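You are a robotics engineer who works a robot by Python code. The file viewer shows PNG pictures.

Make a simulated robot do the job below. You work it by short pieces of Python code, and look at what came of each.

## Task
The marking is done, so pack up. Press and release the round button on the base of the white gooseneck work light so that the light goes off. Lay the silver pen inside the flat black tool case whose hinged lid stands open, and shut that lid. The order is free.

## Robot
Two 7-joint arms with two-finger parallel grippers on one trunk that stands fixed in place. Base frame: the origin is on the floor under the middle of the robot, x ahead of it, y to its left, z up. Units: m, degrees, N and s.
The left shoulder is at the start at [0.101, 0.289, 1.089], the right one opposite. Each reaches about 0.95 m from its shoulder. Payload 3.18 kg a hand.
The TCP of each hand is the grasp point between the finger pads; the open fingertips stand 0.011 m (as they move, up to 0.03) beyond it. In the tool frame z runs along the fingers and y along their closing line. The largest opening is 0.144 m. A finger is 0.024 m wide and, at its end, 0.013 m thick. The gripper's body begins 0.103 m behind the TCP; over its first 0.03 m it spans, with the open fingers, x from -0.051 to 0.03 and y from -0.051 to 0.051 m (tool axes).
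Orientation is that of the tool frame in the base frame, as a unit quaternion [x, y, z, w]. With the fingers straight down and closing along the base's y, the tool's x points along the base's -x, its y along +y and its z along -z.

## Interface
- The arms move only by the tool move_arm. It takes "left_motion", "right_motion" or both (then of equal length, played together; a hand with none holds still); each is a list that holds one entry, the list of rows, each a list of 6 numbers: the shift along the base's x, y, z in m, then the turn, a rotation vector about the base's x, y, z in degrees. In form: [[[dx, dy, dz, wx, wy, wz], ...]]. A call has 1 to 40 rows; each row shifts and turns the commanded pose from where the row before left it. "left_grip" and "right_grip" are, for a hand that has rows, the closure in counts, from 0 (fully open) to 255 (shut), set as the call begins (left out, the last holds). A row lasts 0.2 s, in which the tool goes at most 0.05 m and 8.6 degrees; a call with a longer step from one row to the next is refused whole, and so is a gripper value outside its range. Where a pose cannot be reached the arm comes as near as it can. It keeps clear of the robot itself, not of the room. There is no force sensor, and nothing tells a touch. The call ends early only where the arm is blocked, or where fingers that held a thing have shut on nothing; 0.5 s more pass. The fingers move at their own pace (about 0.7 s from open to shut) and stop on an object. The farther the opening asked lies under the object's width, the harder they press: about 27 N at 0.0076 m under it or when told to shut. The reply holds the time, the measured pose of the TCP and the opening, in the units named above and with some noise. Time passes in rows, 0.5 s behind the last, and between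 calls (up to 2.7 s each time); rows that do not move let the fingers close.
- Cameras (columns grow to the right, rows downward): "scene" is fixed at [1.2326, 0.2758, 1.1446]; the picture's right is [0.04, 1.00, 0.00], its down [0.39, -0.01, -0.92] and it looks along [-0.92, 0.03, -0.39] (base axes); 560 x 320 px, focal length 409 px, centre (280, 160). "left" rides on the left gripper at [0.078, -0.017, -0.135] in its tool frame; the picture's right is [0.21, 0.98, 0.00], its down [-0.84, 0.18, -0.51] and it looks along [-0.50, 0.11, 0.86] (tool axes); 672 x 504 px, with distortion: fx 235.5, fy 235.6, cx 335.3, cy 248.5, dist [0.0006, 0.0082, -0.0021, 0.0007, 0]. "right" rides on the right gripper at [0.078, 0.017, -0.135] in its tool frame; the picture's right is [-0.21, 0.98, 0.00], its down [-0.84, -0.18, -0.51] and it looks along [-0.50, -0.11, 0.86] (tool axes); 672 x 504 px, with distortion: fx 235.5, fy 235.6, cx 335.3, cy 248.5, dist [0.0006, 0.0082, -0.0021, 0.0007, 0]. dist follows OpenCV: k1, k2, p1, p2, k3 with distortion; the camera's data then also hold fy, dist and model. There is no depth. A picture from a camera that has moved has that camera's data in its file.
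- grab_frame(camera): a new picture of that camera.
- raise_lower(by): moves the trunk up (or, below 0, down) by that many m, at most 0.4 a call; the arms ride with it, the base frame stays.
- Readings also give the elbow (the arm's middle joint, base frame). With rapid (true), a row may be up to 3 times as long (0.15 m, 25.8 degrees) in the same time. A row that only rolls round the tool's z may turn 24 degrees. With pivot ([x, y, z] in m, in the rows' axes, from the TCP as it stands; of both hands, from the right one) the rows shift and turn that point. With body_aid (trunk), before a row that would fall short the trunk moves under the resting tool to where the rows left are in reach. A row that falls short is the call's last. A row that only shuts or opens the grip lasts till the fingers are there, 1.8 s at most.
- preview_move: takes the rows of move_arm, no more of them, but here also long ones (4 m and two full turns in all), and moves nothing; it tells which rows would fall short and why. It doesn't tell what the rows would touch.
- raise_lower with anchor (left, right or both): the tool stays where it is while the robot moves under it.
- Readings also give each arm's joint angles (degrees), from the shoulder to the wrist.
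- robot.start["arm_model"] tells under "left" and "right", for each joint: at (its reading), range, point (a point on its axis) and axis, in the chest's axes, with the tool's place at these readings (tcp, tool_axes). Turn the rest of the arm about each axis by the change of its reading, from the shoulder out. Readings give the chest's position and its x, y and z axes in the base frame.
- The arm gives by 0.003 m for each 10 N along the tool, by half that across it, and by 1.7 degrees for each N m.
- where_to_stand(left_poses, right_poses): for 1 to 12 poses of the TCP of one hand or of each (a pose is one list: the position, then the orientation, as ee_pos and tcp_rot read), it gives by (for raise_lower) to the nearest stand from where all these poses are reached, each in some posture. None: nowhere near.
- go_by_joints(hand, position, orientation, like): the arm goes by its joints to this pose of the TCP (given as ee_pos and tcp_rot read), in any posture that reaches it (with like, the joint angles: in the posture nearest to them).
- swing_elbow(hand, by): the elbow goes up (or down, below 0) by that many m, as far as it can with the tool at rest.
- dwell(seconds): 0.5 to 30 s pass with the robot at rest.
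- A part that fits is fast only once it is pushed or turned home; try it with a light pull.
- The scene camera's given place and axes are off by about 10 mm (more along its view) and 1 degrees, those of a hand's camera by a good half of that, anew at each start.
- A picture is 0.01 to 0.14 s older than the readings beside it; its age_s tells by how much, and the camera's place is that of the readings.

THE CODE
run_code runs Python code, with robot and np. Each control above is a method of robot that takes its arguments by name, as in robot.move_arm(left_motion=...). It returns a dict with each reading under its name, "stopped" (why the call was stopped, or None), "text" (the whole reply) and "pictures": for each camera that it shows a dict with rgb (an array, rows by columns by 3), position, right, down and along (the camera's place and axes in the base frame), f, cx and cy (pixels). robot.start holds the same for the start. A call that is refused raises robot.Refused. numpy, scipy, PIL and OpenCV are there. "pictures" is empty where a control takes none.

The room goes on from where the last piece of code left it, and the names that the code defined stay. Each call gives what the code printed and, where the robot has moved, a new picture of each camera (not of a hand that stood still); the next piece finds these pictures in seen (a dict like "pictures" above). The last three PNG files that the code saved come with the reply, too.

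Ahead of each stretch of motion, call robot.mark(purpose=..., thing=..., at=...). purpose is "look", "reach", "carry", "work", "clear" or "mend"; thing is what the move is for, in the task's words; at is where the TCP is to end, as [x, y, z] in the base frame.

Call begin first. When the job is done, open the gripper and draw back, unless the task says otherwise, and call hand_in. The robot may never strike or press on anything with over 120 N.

Request:
begin()

```text
The code runs in /workdir/runs/start0.
time_s: 0.0
left_ee_pos: [0.4262, 0.4781, 0.9822]
left_tcp_rot: [0.0, 1.0, 0.0, 0.0]
left_opening: 0.1441
left_joint angles: [93.7, 83.3, -53.3, 120.1, 163.9, -149.1, 100.2]
left_elbow: [0.1716, 0.649, 1.0948]
right_ee_pos: [0.493, 0.0476, 1.025]
right_tcp_rot: [-0.001, 1.0, 0.0, 0.0]
right_opening: 0.1435
right_joint angles: [130.9, 4.0, -91.5, 87.5, -99.7, 111.7, -132.9]
right_elbow: [0.4264, -0.2835, 1.2506]
trunk travel left (down, up): [-0.173, 0.197]
chest position: [0.081, 0.0007, 1.0936]
chest axes: [[0.9696, 0.0004, -0.2448], [-0.0004, 1.0, 0.0], [0.2448, 0.0001, 0.9696]]
at 0 s; pictures: scene, right, left
```

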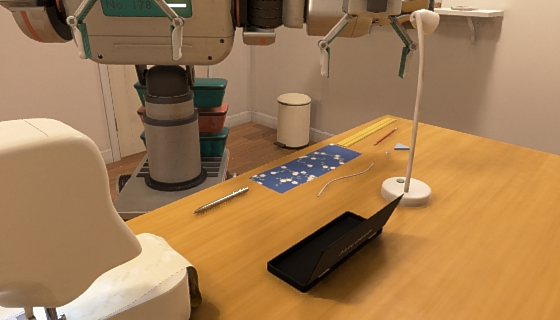

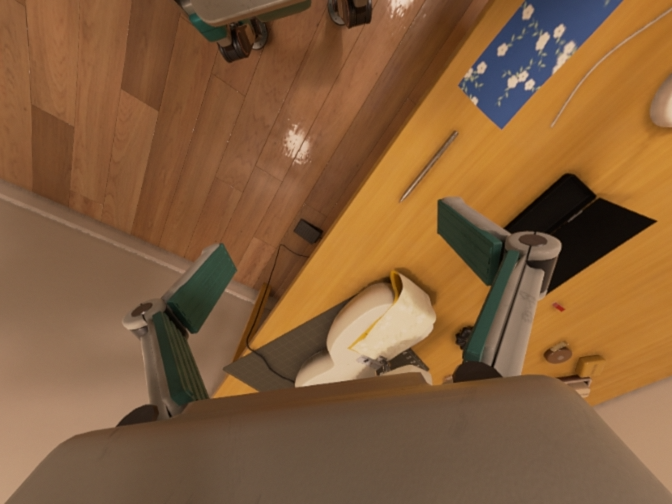

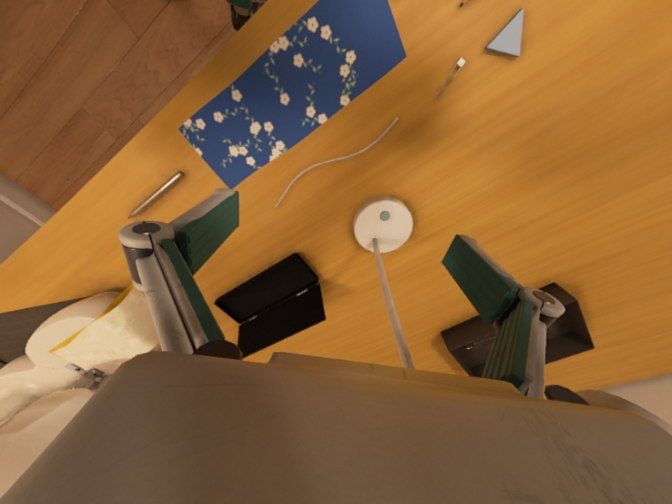

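```python
import cv2, json
from PIL import Image
S=robot.start
print(S.keys())
for k,p in S['pictures'].items():
    print(k,{a:(b if a!='rgb' else b.shape) for a,b in p.items()})
print(S['arm_model'])
def crop(p,box,sc,name):
    im=Image.fromarray(p['rgb']).crop(box)
    im=im.resize((im.width*sc,im.height*sc),Image.BICUBIC); im.save(name)
P0=S['pictures']
crop(P0['scene'],(0,0,560,320),3,'a.png')
crop(P0['left'],(100,120,460,400),4,'b.png')
crop(P0['right'],(372,80,672,320),4,'c.png')
```

```text
dict_keys(['stopped', 'text', 'time_s', 'left_ee_pos', 'left_tcp_rot', 'left_opening', 'left_joint angles', 'left_elbow', 'right_ee_pos', 'right_tcp_rot', 'right_opening', 'right_joint angles', 'right_elbow', 'trunk travel left (down, up)', 'chest position', 'chest axes', 'pictures', 'arm_model'])
scene {'position': array([1.2326, 0.2758, 1.1446]), 'right': array([0.0367, 0.9993, 0.    ]), 'down': array([ 0.3907, -0.0144, -0.9204]), 'along': array([-0.9198,  0.0338, -0.391 ]), 'f': 409.4, 'cx': 280.0, 'cy': 160.0, 'age_s': 0.096, 'rgb': (320, 560, 3)}
right {'position': array([0.4154, 0.0639, 1.1594]), 'right': array([2.086e-01, 9.780e-01, 8.000e-04]), 'down': array([ 0.8446, -0.1806,  0.504 ]), 'along': array([ 0.493 , -0.1044, -0.8638]), 'f': 235.5, 'cx': 335.3, 'cy': 248.5, 'fy': 235.6, 'dist': array([ 0.0006,  0.0082, -0.0021,  0.0007,  0.    ]), 'model': 'radial', 'age_s': 0.017, 'rgb': (504, 672, 3)}
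left {'position': array([0.3499, 0.4609, 1.1173]), 'right': array([-2.082e-01,  9.781e-01,  5.000e-04]), 'down': array([0.843 , 0.1792, 0.5072]), 'along': array([ 0.496 ,  0.106 , -0.8618]), 'f': 235.5, 'cx': 335.3, 'cy': 248.5, 'fy': 235.6, 'dist': array([ 0.0006,  0.0082, -0.0021,  0.0007,  0.    ]), 'model': 'radial', 'age_s': 0.049, 'rgb': (504, 672, 3)}
{'left': {'at': [93.7, 83.28, -53.32, 120.12, 163.86, -149.1, 100.22], 'range': [[-66.0, 170.0], [-23.0, 147.0], [-147.0, 147.0], [2.0, 144.0], [-164.0, 164.0], [-164.0, 164.0], [-172.0, 172.0]], 'point': [[0.02, 0.2156, 0.0], [0.02, 0.2886, 0.0], [0.0328, 0.397, 0.0008], [0.0862, 0.6472, 0.023], [0.1652, 0.6102, 0.0932], [0.3013, 0.4778, 0.2202], [0.3148, 0.4778, 0.1669]], 'axis': [[0.0, -1.0, 0.0], [-0.0645, 0.0, 0.9979], [-0.1167, -0.9931, -0.0075], [0.6437, -0.0699, -0.7621], [-0.5956, 0.5795, -0.5562], [-0.949, 0.1526, 0.2759], [-0.2452, 0.0, 0.9695]], 'slides': [False, False, False, False, False, False, False], 'tcp': [0.3628, 0.4778, -0.0231], 'tool_axes': [[-0.9695, -0.0012, -0.2452], [-0.0012, 1.0, -0.0003], [0.2452, 0.0, -0.9695]]}, 'right': {'at': [130.94, 3.97, -91.53, 87.5, -99.68, 111.68, -132.88], 'range': [[-66.0, 170.0], [-23.0, 147.0], [-147.0, 147.0], [2.0, 144.0], [-164.0, 164.0], [-164.0, 164.0], [-172.0, 172.0]], 'point': [[0.02, -0.2156, 0.0], [0.02, -0.2886, 0.0], [0.1023, -0.2961, 0.0714], [0.2965, -0.2826, 0.2387], [0.331, -0.1793, 0.2649], [0.3544, 0.0476, 0.2771], [0.3678, 0.0476, 0.2238]], 'axis': [[0.0, -1.0, 0.0], [0.6553, 0.0, -0.7554], [0.7536, -0.0692, 0.6537], [-0.6537, 0.0267, 0.7563], [0.1026, 0.9933, 0.0536], [-0.4935, 0.5891, -0.6399], [0.244, 0.0001, -0.9698]], 'slides': [False, False, False, False, False, False, False], 'tcp': [0.4157, 0.0477, 0.0337], 'tool_axes': [[-0.9698,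 -0.0003, -0.244], [-0.0003, 1.0, 0.0], [0.244, 0.0001, -0.9698]]}}
at 0 s; pictures: a.png, b.png, c.png
```

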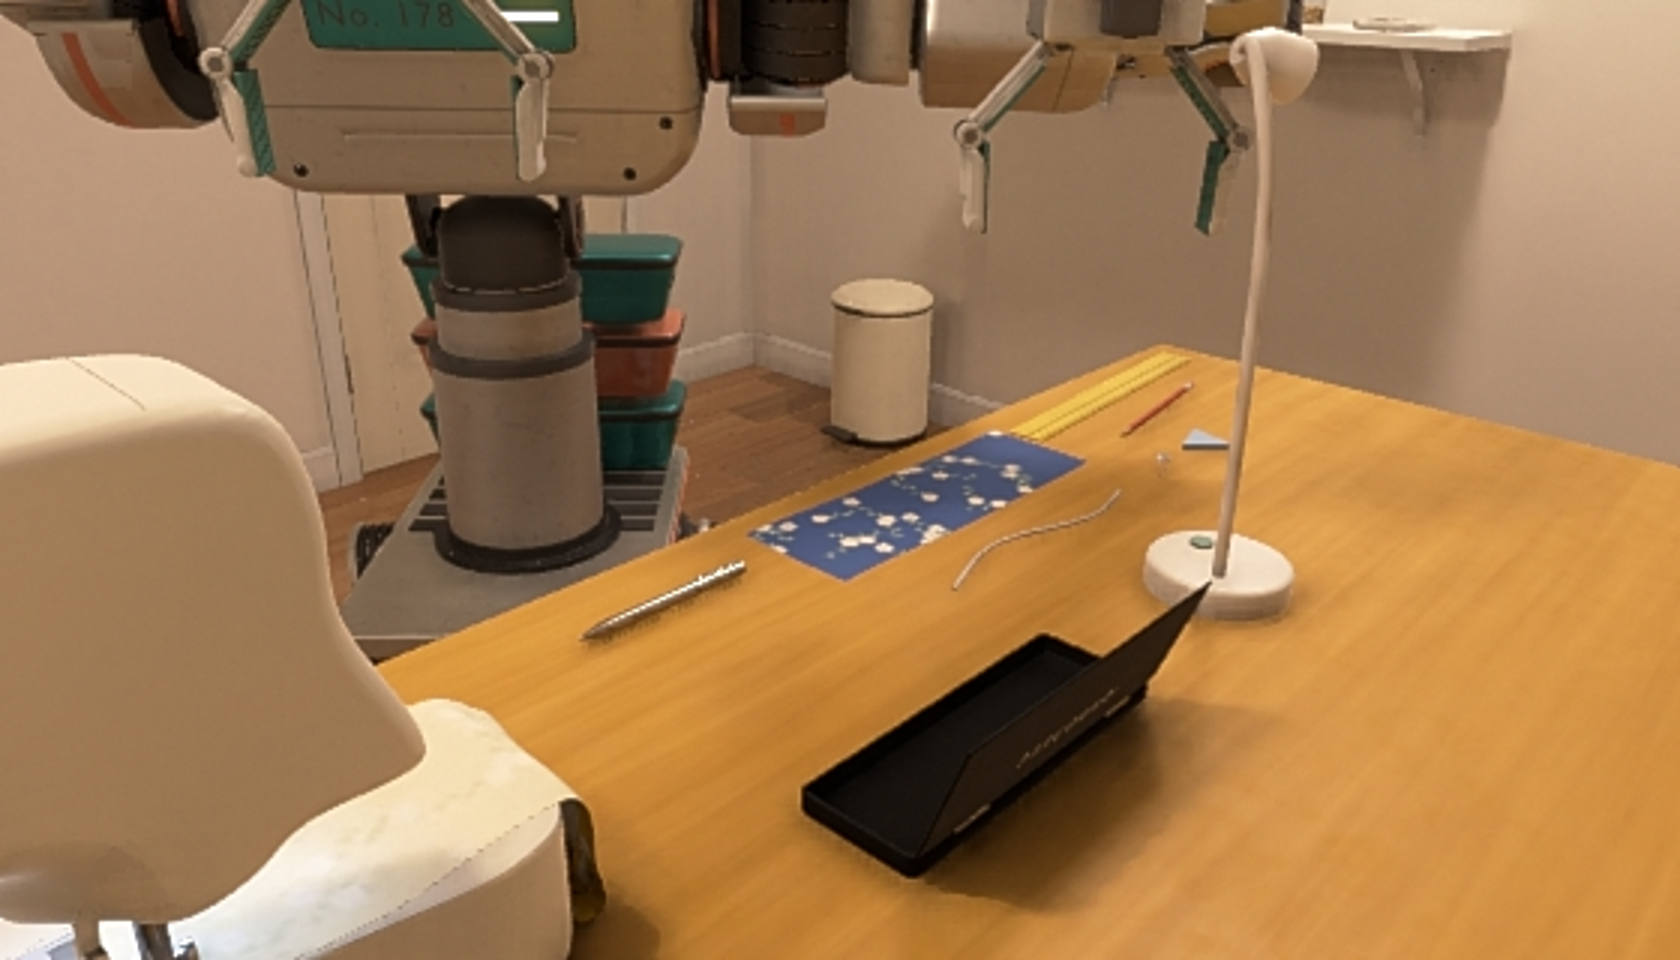

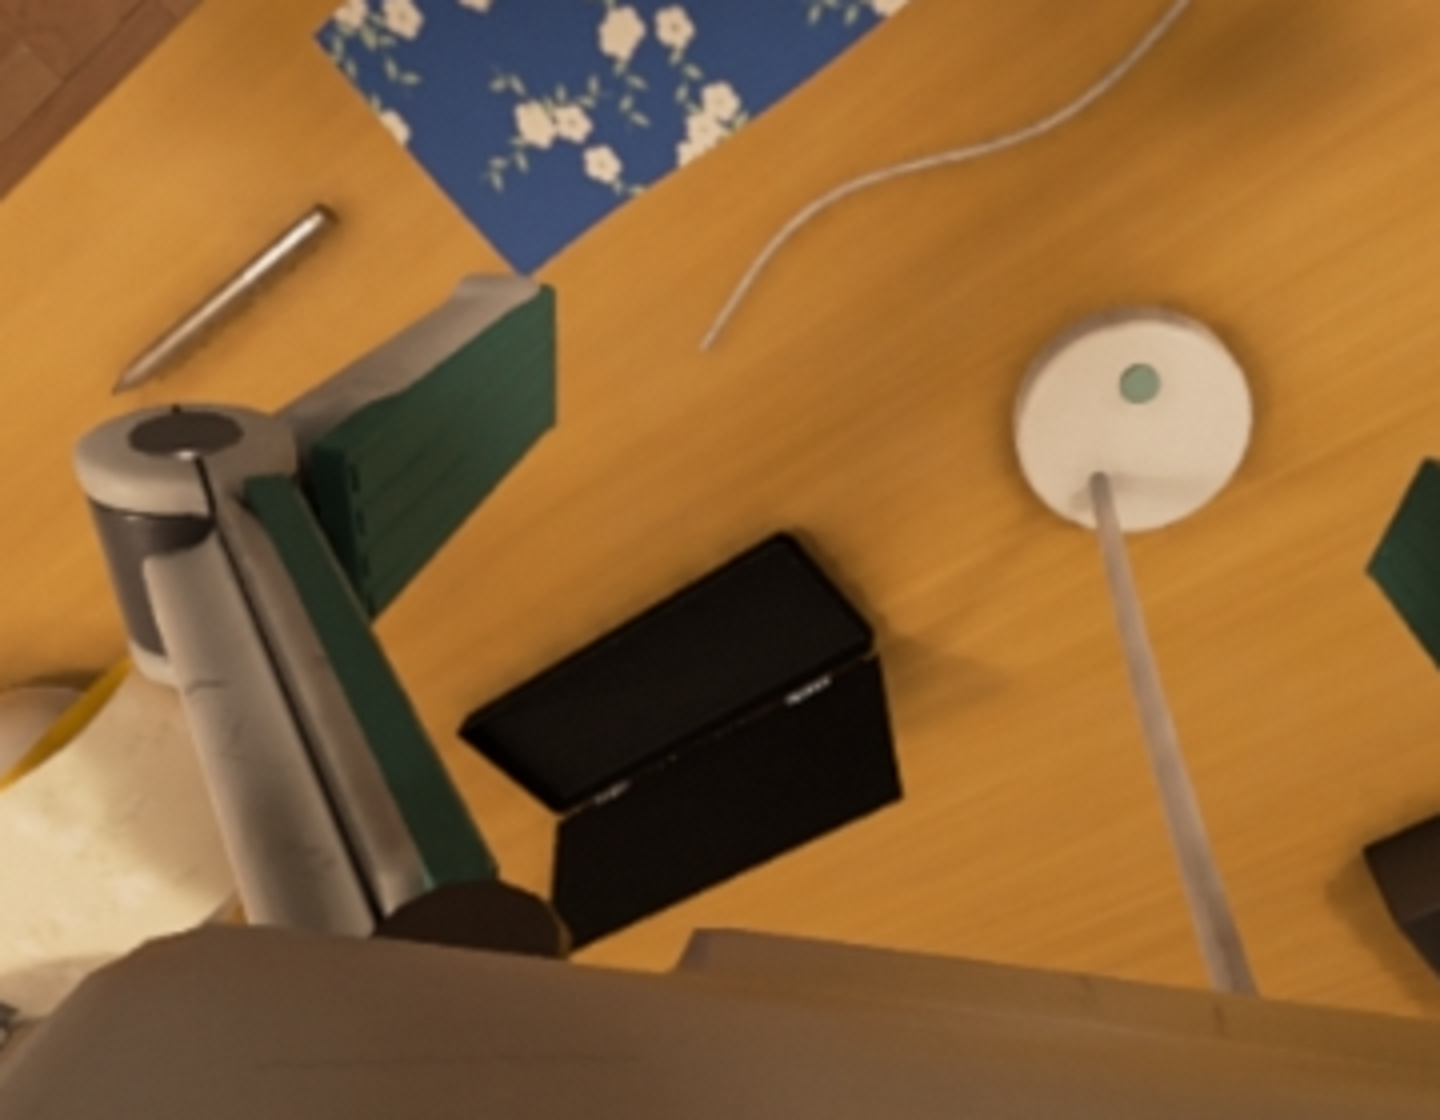

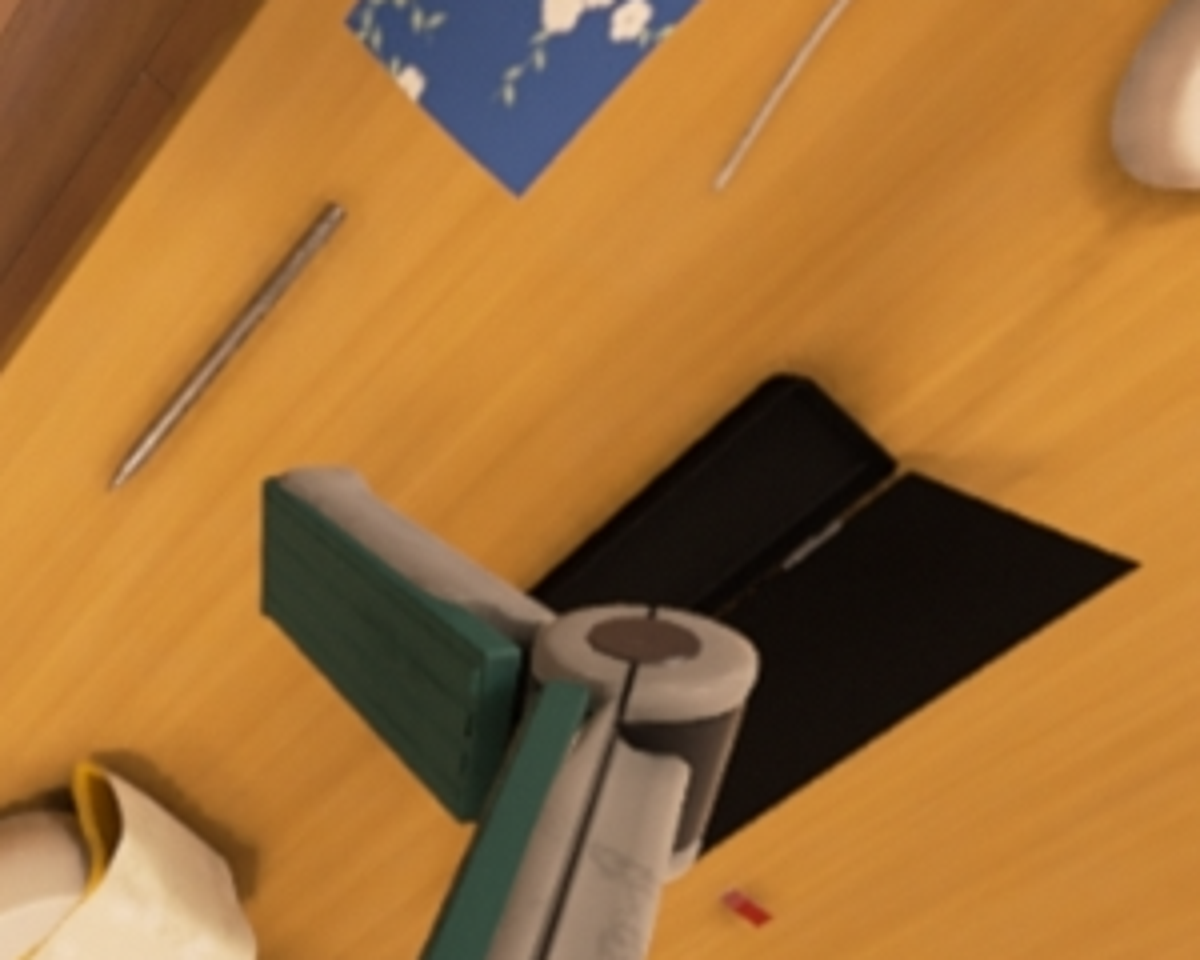

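```python
from scipy.spatial.transform import Rotation as Rot
from scipy.optimize import least_squares
np.set_printoptions(precision=4,suppress=True,linewidth=150)
def camR(p): 
    M=np.stack([p['right'],p['down'],p['along']],1); U,_,V=np.linalg.svd(M); return U@V
CORR={'scene':np.zeros(6),'left':np.zeros(6),'right':np.zeros(6)}
def pose(p,c):
    R=camR(p); return np.array(p['position'])+R@c[:3], R@Rot.from_rotvec(c[3:]).as_matrix()
def Kd(p):
    return np.array([[p['f'],0,p['cx']],[0,p.get('fy',p['f']),p['cy']],[0,0,1.]]), np.array(p.get('dist',np.zeros(5)),float)
def proj(p,c,X):
    o,R=pose(p,c); Xc=(np.atleast_2d(X)-o)@R; K,d=Kd(p)
    return cv2.projectPoints(Xc.astype(float),np.zeros(3),np.zeros(3),K,d)[0].reshape(-1,2)
def ray(p,c,uv):
    o,R=pose(p,c);K,d=Kd(p)
    n=cv2.undistortPoints(np.array(uv,float).reshape(1,1,2),K,d).ravel()
    v=R@np.array([n[0],n[1],1]); return o,v/np.linalg.norm(v)
def onz(p,c,uv,z):
    o,v=ray(p,c,uv); return o+v*(z-o[2])/v[2]
def tri(rs):
    A=np.zeros((3,3));b=np.zeros(3)
    for o,v in rs:
        M=np.eye(3)-np.outer(v,v);A+=M;b+=M@o
    X=np.linalg.solve(A,b); return X,[np.linalg.norm(np.cross(X-o,v)) for o,v in rs]
V={'s0':('scene',P0['scene']),'l0':('left',P0['left']),'r0':('right',P0['right'])}
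s=lambda u,v:(u/3,v/3); l=lambda u,v:(u/4+100-.5,v/4+120-.5); r=lambda u,v:(u/4+372-.5,v/4+80-.5)
OB={'pentip':{'s0':s(583,638),'l0':l(115,391),'r0':r(113,488)},
'penend':{'s0':s(745,567),'l0':l(326,211),'r0':r(338,208)},
'clA':{'s0':s(748,535),'l0':l(315,37),'r0':r(345,20)},
'clB':{'s0':s(845,580),'l0':l(525,278),'r0':r(519,198)},
'clC':{'s0':s(1087,461),'l0':(406.5,55.5)},
'cord1':{'s0':s(954,589),'l0':l(704,349),'r0':r(719,188)},
'cord2':{'s0':s(1119,490),'l0':(397,117.5)},
'button':{'s0':s(1201,541),'l0':l(1139,383)},
'stem':{'s0':s(1219,575),'l0':l(1099,480)},
'lidF':{'s0':s(1211,582),'l0':l(902,797),'r0':r(1140,565)},
'cFrontF':{'s0':s(1043,633),'l0':l(785,531),'r0':r(795,374)},
'cFrontN':{'s0':s(802,790),'l0':l(459,733)},
'cBackN':{'s0':s(915,855),'l0':l(562,814)},
}
for k,o in OB.items():
    X,e=tri([ray(V[v][1],CORR[V[v][0]],uv) for v,uv in o.items()]); print(k,X,np.array(e))
```

```text
pentip [0.5739 0.1482 0.7559] [0.008  0.0089 0.0017]
penend [0.4794 0.2426 0.7547] [0.0069 0.0081 0.0038]
clA [0.4195 0.2434 0.7503] [0.0075 0.0083 0.0032]
clB [0.4914 0.3126 0.7499] [0.0079 0.0093 0.0041]
clC [0.2776 0.5268 0.7534] [0.0065 0.0065]
cord1 [0.505  0.3854 0.7505] [0.0069 0.0083 0.0037]
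cord2 [0.341  0.5379 0.7543] [0.0062 0.0062]
button [0.4718 0.5604 0.7725] [0.0052 0.0052]
stem [0.5176 0.5585 0.7697] [0.0051 0.0051]
lidF [0.654  0.5009 0.8327] [0.0045 0.0068 0.0052]
cFrontF [0.5814 0.429  0.7586] [0.0062 0.0088 0.0067]
cFrontN [0.7315 0.2827 0.7617] [0.0078 0.0078]
cBackN [0.7797 0.3347 0.7614] [0.0076 0.0076]
at 0 s; pictures: none, as the robot has not moved
```

```python
def tiles(lst,name,sc=10,half=30,cols=4,gam=1.0):
    ims=[]
    for p,(u,v) in lst:
        u=int(u);v=int(v)
        im=Image.fromarray((255*(p['rgb']/255.)**gam).astype(np.uint8)).crop((u-half,v-half,u+half,v+half)).resize((2*half*sc,2*half*sc),Image.BICUBIC)
        ims.append(im)
    W=2*half*sc; rows=(len(ims)+cols-1)//cols
    out=Image.new('RGB',(W*min(cols,len(ims)),W*rows))
    for i,im in enumerate(ims): out.paste(im,((i%cols)*W,(i//cols)*W))
    out.save(name)
tiles([(P0['left'],(230,205)),(P0['left'],(455,250)),(P0['right'],(225,255)),(P0['right'],(445,215))],'a.png',cols=2)
tiles([(P0['scene'],(85,45)),(P0['scene'],(178,45)),(P0['scene'],(325,62)),(P0['scene'],(403,62))],'b.png',cols=2)
for h in ['left','right']:
    R=Rot.from_quat(S[h+'_tcp_rot']).as_matrix();t=np.array(S[h+'_ee_pos'])
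    pts=np.array([[x,y,0.011] for y in(-.072,.072) for x in(.012,-.012)])@R.T+t
    print(h,proj(P0[h],CORR[h],pts),proj(P0['scene'],CORR['scene'],pts))
```

```text
left [[231.3589 202.2848]
 [231.7948 234.7661]
 [439.341  242.8833]
 [425.7855 269.8895]] [[329.7088  79.5856]
 [331.5249  82.1563]
 [400.414   79.0359]
 [404.1515  81.576 ]]
right [[232.8415 245.8777]
 [246.2978 272.7079]
 [440.85   204.8437]
 [440.431  237.2006]] [[ 96.7927  65.4447]
 [ 91.6329  67.9116]
 [177.975   64.8907]
 [175.3579  67.3229]]
at 0 s; pictures: a.png, b.png
```

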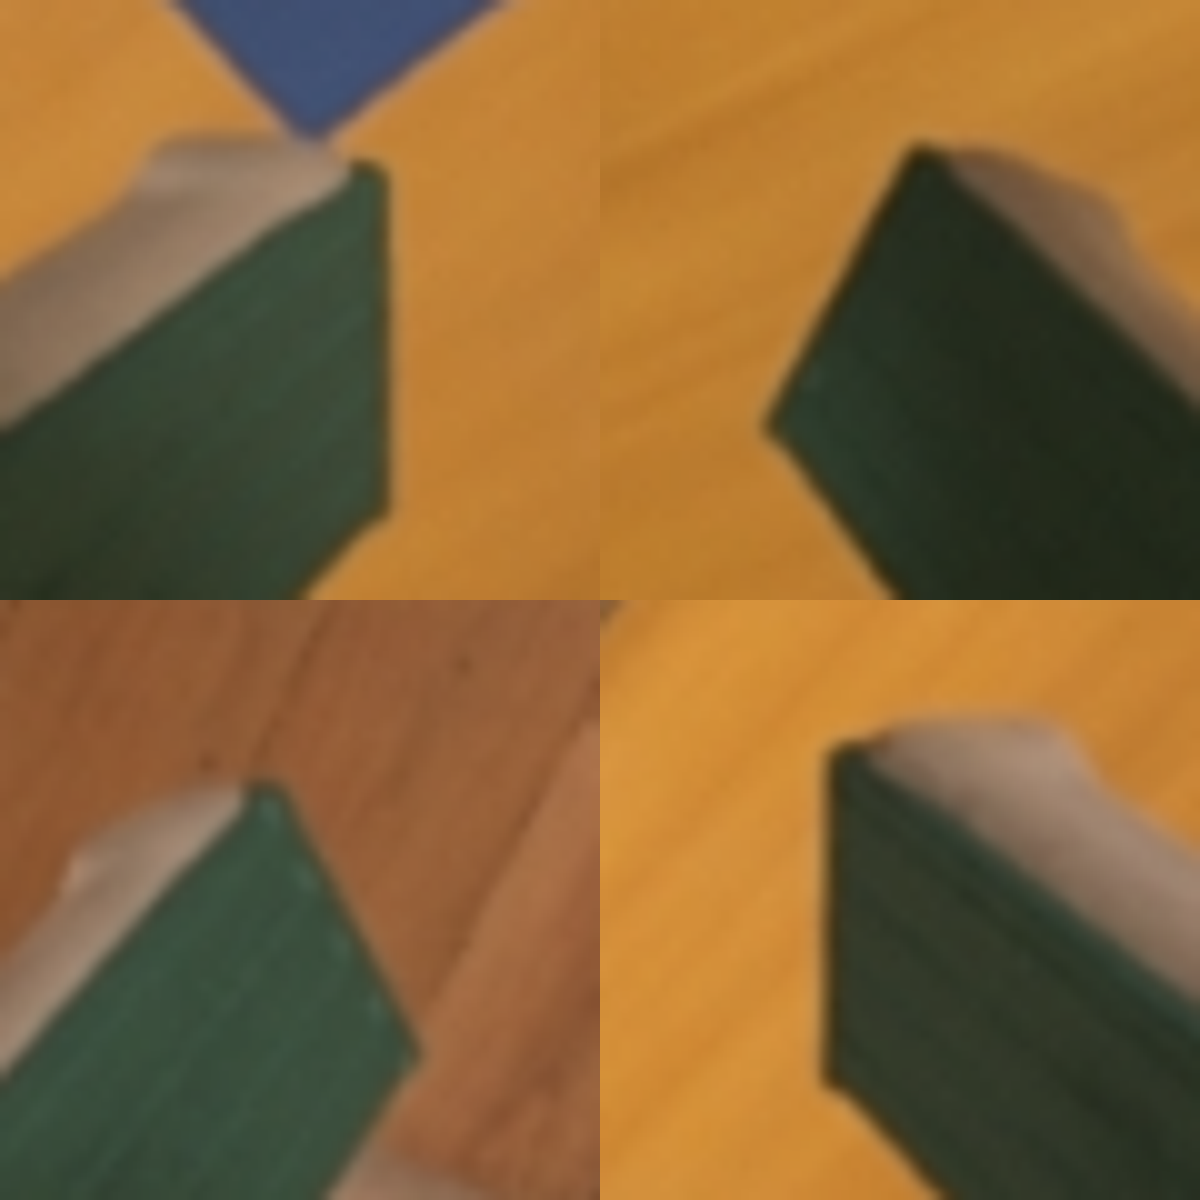

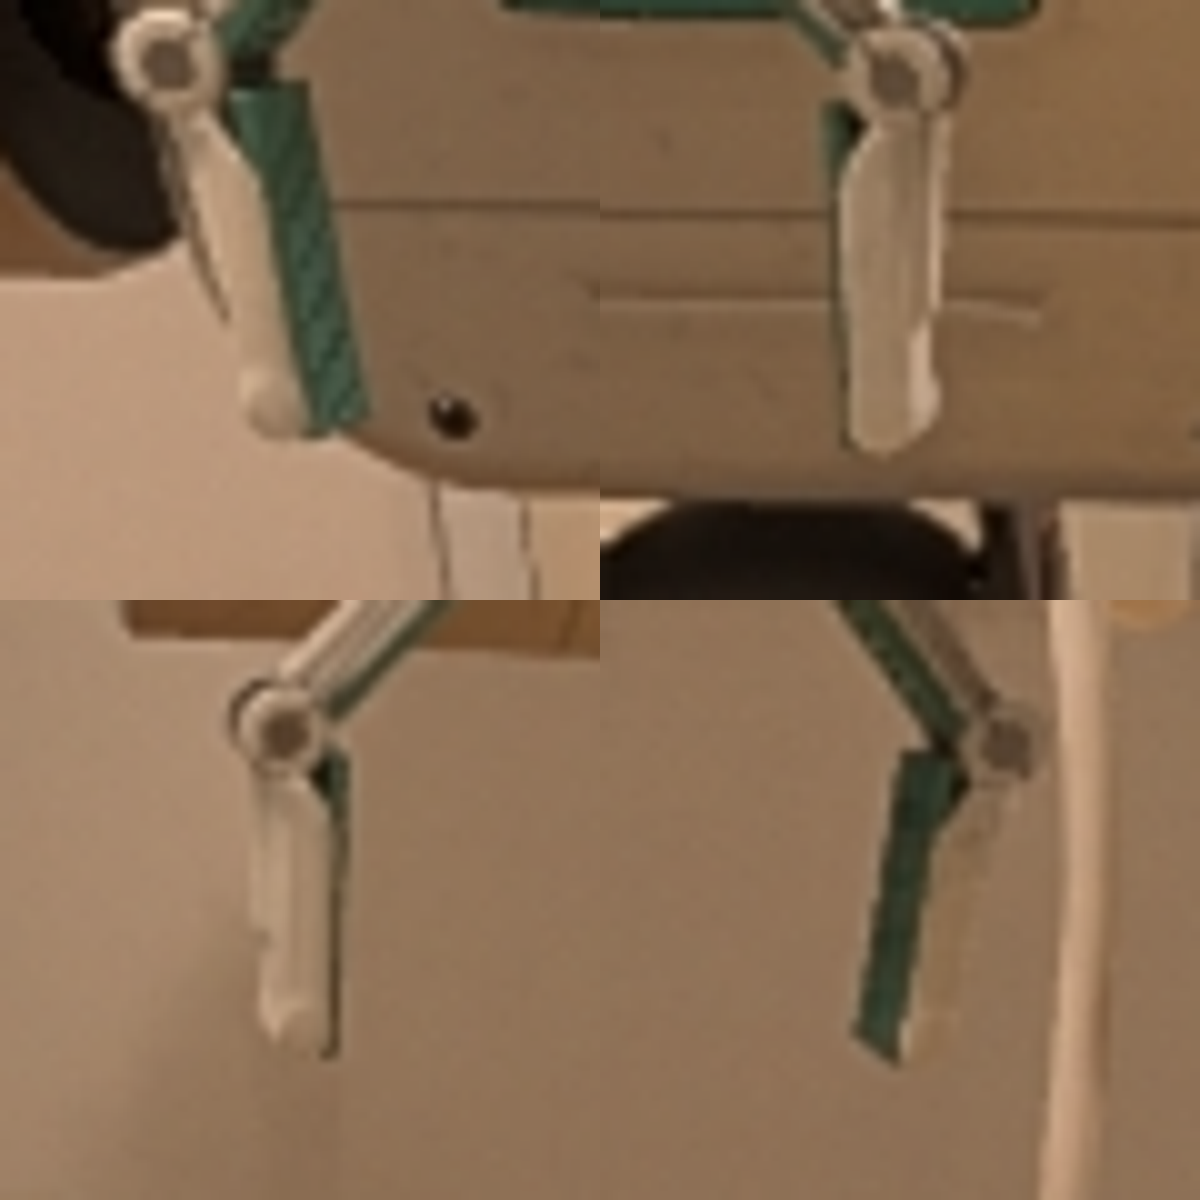

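```python
def Tof(rd,h): return np.array(rd[h+'_ee_pos']),Rot.from_quat(rd[h+'_tcp_rot']).as_matrix()
# finger obs: (view, reading, hand, sx, sy, uv)
FO=[('l0',S,'left',1,-1,(238.3,191.3)),('l0',S,'left',-1,-1,(238.5,225.8)),('l0',S,'left',1,1,(455.7,234.2)),('l0',S,'left',-1,1,(441,262.3)),
('r0',S,'right',1,-1,(222.8,243)),('r0',S,'right',-1,-1,(236.7,270)),('r0',S,'right',1,1,(437.5,199.5)),('r0',S,'right',-1,1,(437,232.8)),
('s0',S,'right',1,-1,(92,56.5)),('s0',S,'right',-1,-1,(87.5,58.6)),('s0',S,'right',-1,1,(172.8,59.7)),
('s0',S,'left',-1,-1,(328.7,77.7)),('s0',S,'left',1,1,(398.3,75.5)),('s0',S,'left',-1,1,(402.5,78.4))]
FLAT={'clA':0.0005,'clB':0.0005,'clC':0.0005,'cord1':0.0015,'cord2':0.0015}
EXTRA=[]
def BA(verbose=True):
    global CORR,PT,ZT
    names=list(OB); cams=['scene','left','right']
    X0=[tri([ray(V[v][1],CORR[V[v][0]],uv) for v,uv in OB[k].items()])[0] for k in names]
    x0=np.concatenate([CORR[c] for c in cams]+[[0.011,0.012,0.75]]+X0)
    def f(x,lab=None):
        C={c:x[6*i:6*i+6] for i,c in enumerate(cams)}; tz,hw,zt=x[18:21]; X=x[21:].reshape(-1,3); res=[]
        res+=list(C['scene']/np.array([.007,.007,.012,.012,.012,.012]))
        for c in cams[1:]: res+=list(C[c]/np.array([.004,.004,.006,.007,.007,.007]))
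        res+=[(tz-.011)/.0015,(hw-.012)/.001]
        for k,Xk in zip(names,X):
            for v,uv in OB[k].items():
                e=(proj(V[v][1],C[V[v][0]],Xk)[0]-uv); res+=list(e/0.6)
                if lab is not None: lab.append((k,v,e))
            if k in FLAT: res.append((Xk[2]-zt-FLAT[k])/.0007)
        for v,rd,h,sx,sy,uv in FO:
            t,R=Tof(rd,h); e=proj(V[v][1],C[V[v][0]],t+R@np.array([sx*hw,sy*rd[h+'_opening']/2,tz]))[0]-uv; res+=list(e/0.7)
            if lab is not None: lab.append((h,v,e))
        for v,Xw,uv,sg in EXTRA:
            e=proj(V[v][1],C[V[v][0]],Xw)[0]-uv; res+=list(e/sg)
            if lab is not None: lab.append(('extra',v,e))
        return np.array(res)
    so=least_squares(f,x0,loss='soft_l1',f_scale=2,x_scale=0.01); x=so.x
    CORR={c:x[6*i:6*i+6] for i,c in enumerate(cams)}; PT=dict(zip(names,x[21:].reshape(-1,3))); ZT=x[20]
    sd=np.sqrt(np.diag(np.linalg.inv(so.jac.T@so.jac)))
    print(CORR,x[18:21],sd[18:21],so.cost)
    for i,k in enumerate(names): print(k,PT[k],sd[21+3*i:24+3*i])
    lab=[];f(x,lab); print([(a,b,e.round(1)) for a,b,e in lab if np.abs(e).max()>1.0])
BA()
```

```text
{'scene': array([-0.0012,  0.0052,  0.004 , -0.0053,  0.0102, -0.0133]), 'left': array([-0.0064,  0.0053,  0.0069, -0.0037, -0.0078,  0.0022]), 'right': array([0.0029, 0.0027, 0.0056, 0.0008, 0.0092, 0.0024])} [0.0107 0.0117 0.7486] [0.0014 0.0002 0.0018] 16.452232875276763
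pentip [0.5807 0.152  0.7545] [0.0014 0.001  0.002 ]
penend [0.4874 0.2454 0.7533] [0.0012 0.0009 0.0019]
clA [0.4279 0.2466 0.7489] [0.0012 0.0009 0.0018]
clB [0.4996 0.3151 0.749 ] [0.0013 0.0009 0.0018]
clC [0.2899 0.5273 0.7492] [0.0015 0.001  0.0019]
cord1 [0.513  0.3873 0.7503] [0.0013 0.001  0.0018]
cord2 [0.3535 0.5378 0.7502] [0.0013 0.001  0.0019]
button [0.4845 0.5588 0.7702] [0.0014 0.0011 0.0021]
stem [0.5303 0.5566 0.768 ] [0.0015 0.0011 0.0021]
lidF [0.661  0.5002 0.8332] [0.0014 0.0011 0.0019]
cFrontF [0.5896 0.4296 0.7584] [0.0015 0.0011 0.002 ]
cFrontN [0.7401 0.2825 0.7616] [0.0019 0.0013 0.0022]
cBackN [0.7886 0.3333 0.762 ] [0.002  0.0015 0.0023]
[]
at 0 s; pictures: none, as the robot has not moved
```

```python
crop(P0['scene'],(360,0,480,110),10,'a.png')
def cropg(p,box,sc,name,gam=0.5):
    im=Image.fromarray((255*(p['rgb']/255.)**gam).astype(np.uint8)).crop(box)
    im.resize((im.width*sc,im.height*sc),Image.BICUBIC).save(name)
cropg(P0['scene'],(255,165,445,305),8,'b.png')
crop(P0['left'],(0,0,672,504),2,'c.png')
sc=P0['scene'];cs=CORR['scene']
for uv in [(375,241),(384,280),(396,320),(408,366)]:
    o,v=ray(P0['left'],CORR['left'],uv)
    print(uv,[( (o+v*(z-o[2])/v[2]).round(3).tolist(),proj(sc,cs,o+v*(z-o[2])/v[2])[0].round(0).tolist()) for z in (0.77,0.82,0.87,0.92,0.97)])
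for uv in [(425,22),(411,18),(439,18),(420,30),(421,70),(415,130)]:
    o,v=ray(sc,cs,uv); print(uv,[(o+v*(x-o[0])/v[0]).round(3).tolist() for x in (0.55,0.5,0.45,0.4)])
```

```text
(375, 241) [([0.532, 0.558, 0.77], [407.0, 191.0]), ([0.507, 0.543, 0.82], [399.0, 163.0]), ([0.481, 0.528, 0.87], [391.0, 134.0]), ([0.456, 0.514, 0.92], [383.0, 106.0]), ([0.431, 0.499, 0.97], [375.0, 78.0])]
(384, 280) [([0.607, 0.597, 0.77], [443.0, 211.0]), ([0.571, 0.577, 0.82], [428.0, 177.0]), ([0.535, 0.556, 0.87], [415.0, 144.0]), ([0.499, 0.536, 0.92], [401.0, 112.0]), ([0.463, 0.515, 0.97], [388.0, 81.0])]
(396, 320) [([0.702, 0.654, 0.77], [502.0, 241.0]), ([0.652, 0.625, 0.82], [476.0, 198.0]), ([0.603, 0.596, 0.87], [451.0, 158.0]), ([0.553, 0.568, 0.92], [428.0, 121.0]), ([0.503, 0.539, 0.97], [407.0, 86.0])]
(408, 366) [([0.846, 0.734, 0.77], [625.0, 306.0]), ([0.775, 0.694, 0.82], [567.0, 241.0]), ([0.705, 0.653, 0.87], [518.0, 185.0]), ([0.634, 0.613, 0.92], [476.0, 137.0]), ([0.563, 0.573, 0.97], [438.0, 95.0])]
(425, 22) [[0.55, 0.536, 1.085], [0.5, 0.556, 1.081], [0.45, 0.575, 1.078], [0.4, 0.594, 1.074]]
(411, 18) [[0.55, 0.513, 1.091], [0.5, 0.53, 1.088], [0.45, 0.548, 1.084], [0.4, 0.565, 1.081]]
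(439, 18) [[0.55, 0.558, 1.092], [0.5, 0.579, 1.088], [0.45, 0.6, 1.085], [0.4, 0.621, 1.081]]
(420, 30) [[0.55, 0.53, 1.073], [0.5, 0.549, 1.068], [0.45, 0.568, 1.063], [0.4, 0.586, 1.059]]
(421, 70) [[0.55, 0.542, 1.009], [0.5, 0.561, 0.999], [0.45, 0.581, 0.99], [0.4, 0.6, 0.98]]
(415, 130) [[0.55, 0.547, 0.902], [0.5, 0.567, 0.885], [0.45, 0.587, 0.868], [0.4, 0.607, 0.85]]
at 0 s; pictures: a.png, b.png, c.png
```

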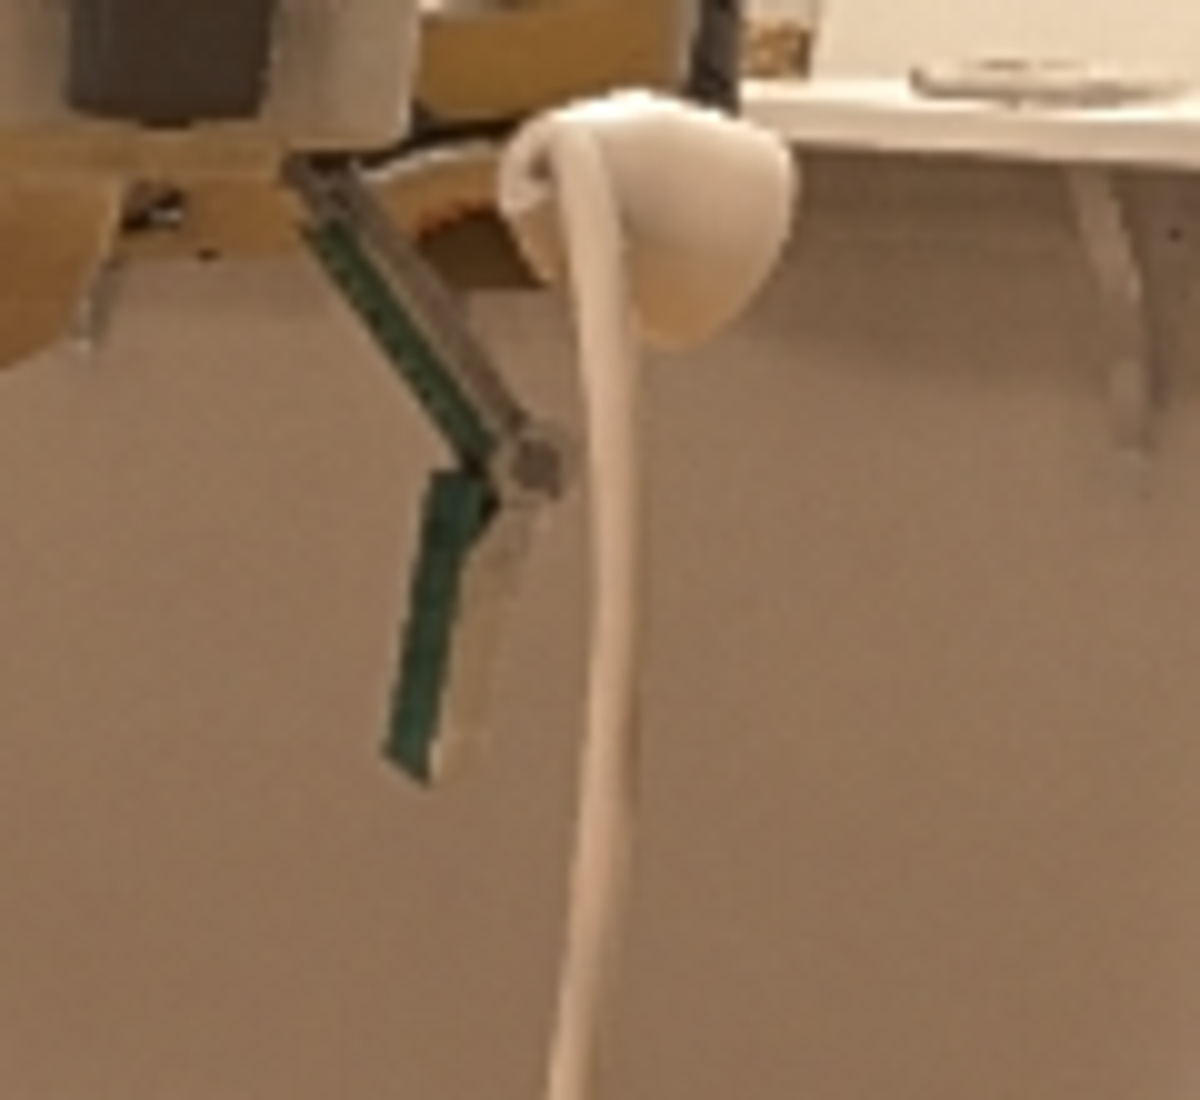

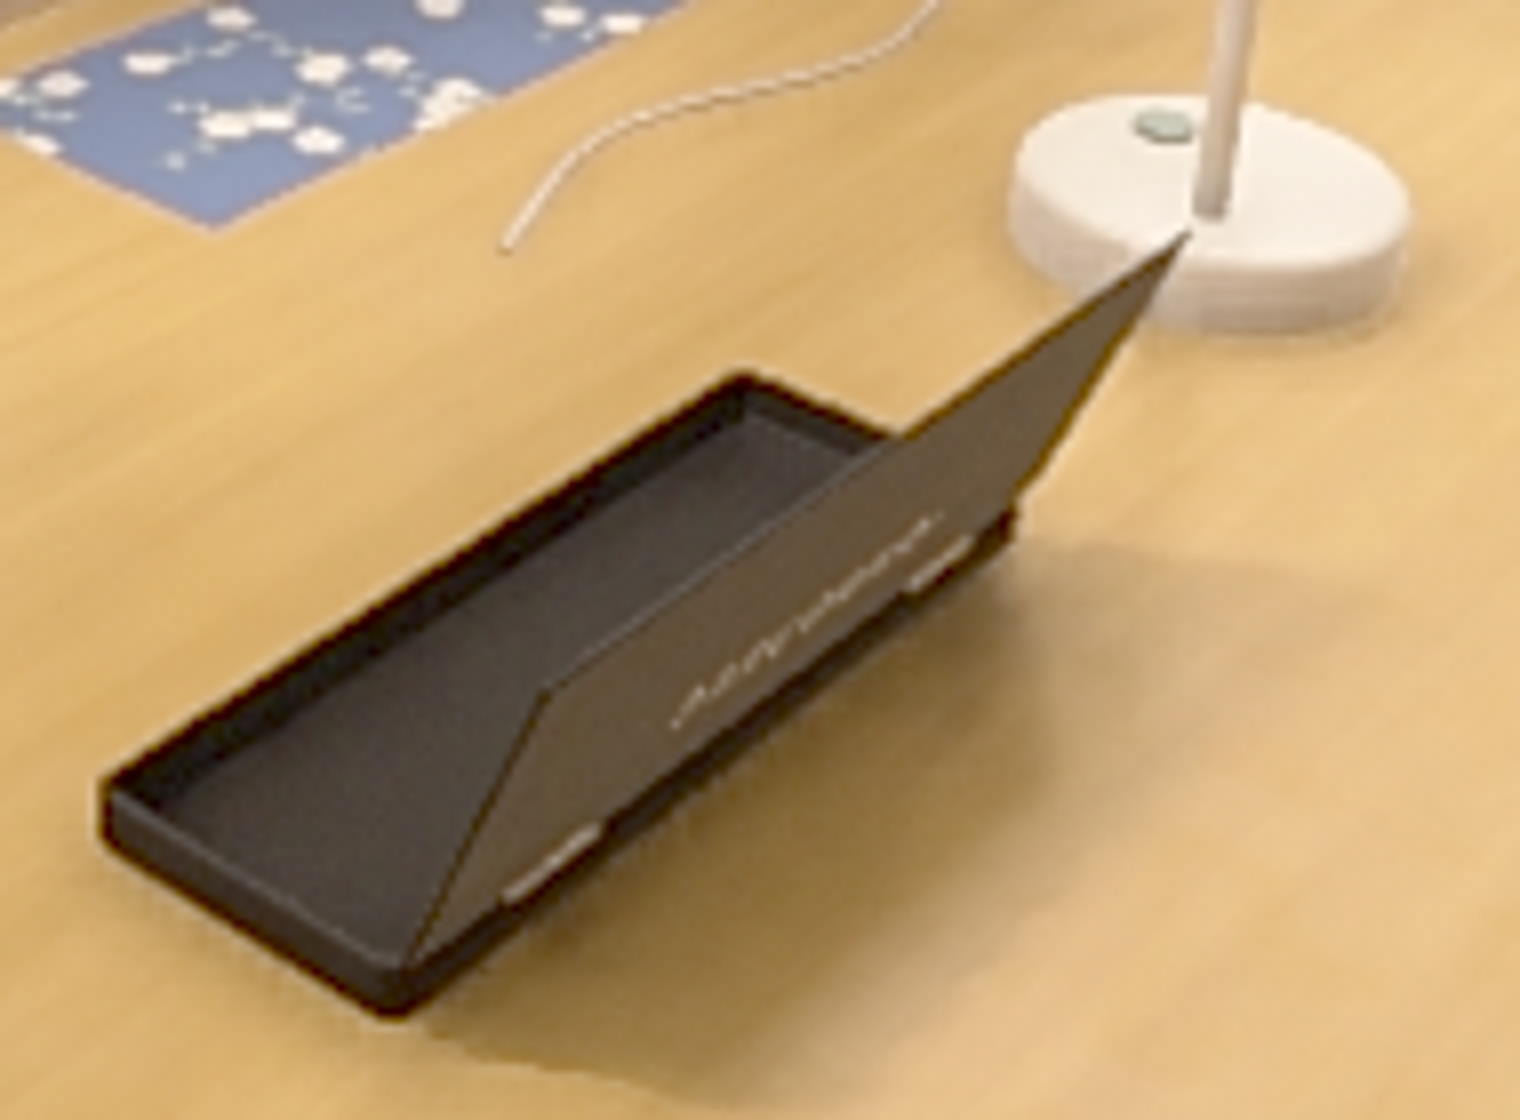

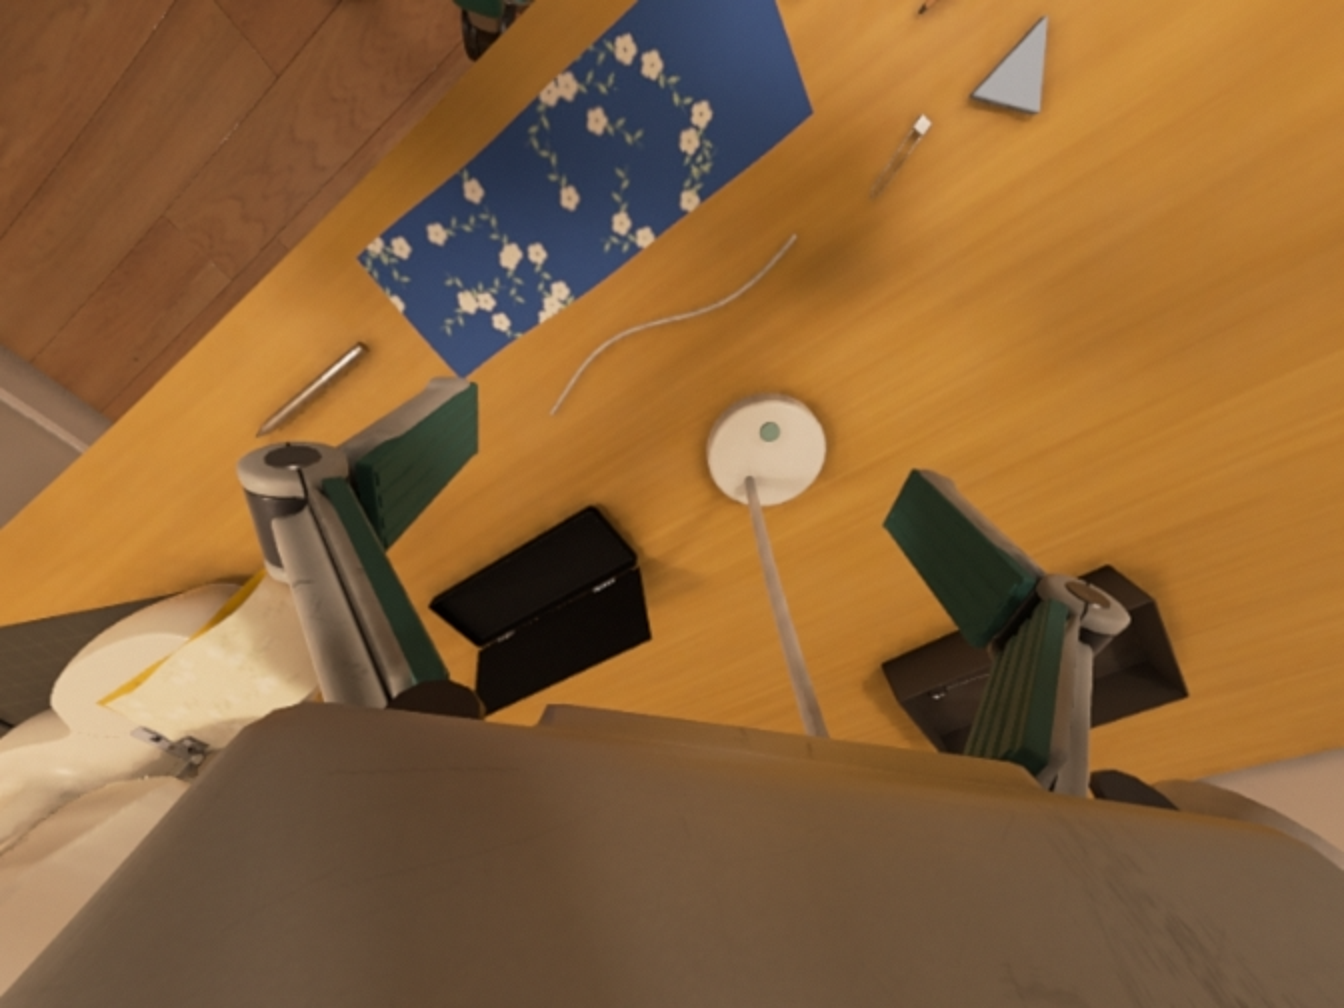

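```python
from scipy.spatial.transform import Slerp
R0=Rot.from_quat([0,1,0,0])
def ori(yaw,tilt=0,side=0): # tilt>0: fingers point away from camera side
    return Rot.from_euler('z',yaw,degrees=True)*Rot.from_euler('y',-tilt,degrees=True)*Rot.from_euler('x',side,degrees=True)*R0
def rows_from(poses):
    out=[]
    for (p0,r0),(p1,r1) in zip(poses[:-1],poses[1:]):
        out.append([float(a) for a in list(np.array(p1)-np.array(p0))+list((r1*r0.inv()).as_rotvec(degrees=True))])
    return out
last=S
def cur(h='left'): return np.array(last[h+'_ee_pos']),Rot.from_quat(last[h+'_tcp_rot'])
Rb=ori(45,30); print(Rb.as_matrix())
btn=PT['button']
pb=btn-Rb.apply([0.012,0,0.03])
print(pb)
pv=robot.preview_move(left_motion=[rows_from([cur(),(pb+[0,0,0.04],Rb),(pb,Rb)])]); print(pv)
Rp=ori(-45)
pv=robot.preview_move(left_motion=[rows_from([cur(),(pb+[0,0,0.04],Rb),(pb,Rb),(pb+[-.02,-.04,0.06],Rb),([.534,.199,.85],Rp),([.534,.199,.78],Rp),([.534,.199,.85],Rp),([.69,.38,.85],Rp),([.69,.38,.785],Rp),([.69,.38,.88],Rp),([.76,.45,.88],Rp),([.76,.45,.845],Rp)])]); print(pv)
```

```text
[[-0.6124 -0.7071  0.3536]
 [-0.6124  0.7071  0.3536]
 [-0.5     0.     -0.866 ]]
[0.4813 0.5555 0.8022]
{'stopped': None, 'text': 'every row is in reach', 'every row is in reach': '', 'pictures': {}}
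{'stopped': None, 'text': 'every row is in reach', 'every row is in reach': '', 'pictures': {}}
at 0 s; pictures: scene
```

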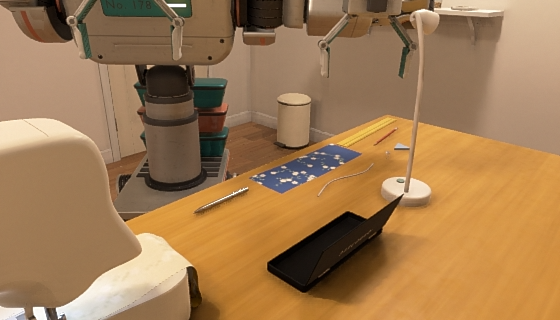

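```python
AM=S['arm_model']
def FK(q,h='left',rd=None):
    rd=rd or last; m=AM[h]; R=np.eye(3); t=np.zeros(3); pts=[]
    for i in range(7):
        p=np.array(m['point'][i]);a=np.array(m['axis'][i]);a=a/np.linalg.norm(a)
        pts.append(R@p+t)
        Ri=Rot.from_rotvec(a*np.radians(q[i]-m['at'][i])).as_matrix()
        t=t+R@(p-Ri@p); R=R@Ri
    pts.append(R@np.array(m['tcp'])+t)
    C=np.array(rd['chest axes']).T; c=np.array(rd['chest position'])
    return np.array(pts)@C.T+c, C@R@np.array(m['tool_axes']).T
print(FK(S['left_joint angles']))
def IK(p,Rr,q0,h='left',rd=None):
    rg=np.array(AM[h]['range'])
    def f(q):
        P,R=FK(q,h,rd); return np.r_[(P[-1]-p)*1000,(Rot.from_matrix(R)*Rr.inv()).as_rotvec(degrees=True)*3,(q-q0)*0.05]
    so=least_squares(f,np.clip(q0,rg[:,0]+.01,rg[:,1]-.01),bounds=(rg[:,0],rg[:,1])); return so.x
LAMP=np.array([[.53,.557,z] for z in np.linspace(.77,1.0,8)]+[np.array([.52,.55,1.08])*(1-a)+a*np.array([.36,.605,1.07]) for a in np.linspace(0,1,8)])
def sim(poses,n=6):
    q=np.array(last['left_joint angles'])
    for (p0,r0),(p1,r1) in zip(poses[:-1],poses[1:]):
        sl=Slerp([0,1],Rot.concatenate([r0,r1])); dm=9
        for a in np.linspace(0,1,n+1)[1:]:
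            q=IK(np.array(p0)*(1-a)+np.array(p1)*a,sl(a),q); P,_=FK(q)
            seg=np.concatenate([np.linspace(P[i],P[j],12) for i,j in((1,3),(3,5),(5,6))])
            dm=min(dm,np.linalg.norm(seg[:,None]-LAMP[None],axis=2).min())
        print(np.round(p1,3),q.round(0),'elb',P[3].round(3),'wr',P[5].round(3),'lamp',round(dm,3))
sim([cur(),(pb+[-.02,-.02,0.05],Rb),(pb,Rb),(pb+[-.02,-.04,0.06],Rb),([.534,.199,.85],Rp),([.534,.199,.78],Rp),([.534,.199,.85],Rp),([.69,.38,.85],Rp),([.69,.38,.785],Rp),([.69,.38,.88],Rp),([.76,.45,.88],Rp),([.76,.45,.845],Rp)])
```

```text
(array([[0.1003, 0.2163, 1.0887],
       [0.1003, 0.2893, 1.0887],
       [0.1128, 0.3977, 1.0864],
       [0.1698, 0.648 , 1.0948],
       [0.2636, 0.6111, 1.1436],
       [0.4268, 0.4789, 1.2335],
       [0.4268, 0.4788, 1.1785],
       [0.4268, 0.4787, 0.9825]]), array([[-1.0001, -0.0017,  0.0003],
       [-0.0017,  1.    , -0.0006],
       [-0.0003, -0.0006, -1.0001]]))
[0.461 0.536 0.852] [  79.   94.  -69.  137.   90. -103.  123.] elb [0.108 0.655 1.097] wr [0.373 0.447 1.07 ] lamp 0.111
[0.481 0.556 0.802] [ 75.  92. -74. 131.  79. -93. 119.] elb [0.12  0.654 1.087] wr [0.393 0.467 1.02 ] lamp 0.1
[0.461 0.516 0.862] [  80.   91.  -68.  139.   94. -109.  128.] elb [0.123 0.654 1.091] wr [0.373 0.427 1.08 ] lamp 0.103
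[0.534 0.199 0.85 ] [  90.   39.  -71.  112.  131. -130.   73.] elb [0.394 0.497 1.025] wr [0.534 0.199 1.101] lamp 0.063
[0.534 0.199 0.78 ] [  80.   39.  -69.  111.  119. -127.   68.] elb [0.38  0.494 0.973] wr [0.534 0.199 1.031] lamp 0.109
[0.534 0.199 0.85 ] [  90.   39.  -71.  112.  131. -130.   72.] elb [0.394 0.497 1.026] wr [0.534 0.199 1.101] lamp 0.103
[0.69 0.38 0.85] [  86.   40.  -56.   74.  121. -136.   33.] elb [0.388 0.503 1.015] wr [0.69  0.38  1.101] lamp 0.096
[0.69  0.38  0.785] [  79.   39.  -54.   73.  111. -128.   26.] elb [0.379 0.498 0.977] wr [0.69  0.38  1.036] lamp 0.104
[0.69 0.38 0.88] [  91.   40.  -59.   74.  126. -139.   36.] elb [0.391 0.504 1.035] wr [0.69  0.38  1.131] lamp 0.093
[0.76 0.45 0.88] [  96.   29.  -53.   39.  108. -132.    7.] elb [0.43  0.445 1.062] wr [0.76  0.45  1.131] lamp 0.092
[0.76  0.45  0.845] [  93.   30.  -53.   40.  104. -127.    4.] elb [0.427 0.447 1.044] wr [0.76  0.45  1.096] lamp 0.103
at 0 s; pictures: none, as the robot has not moved
```

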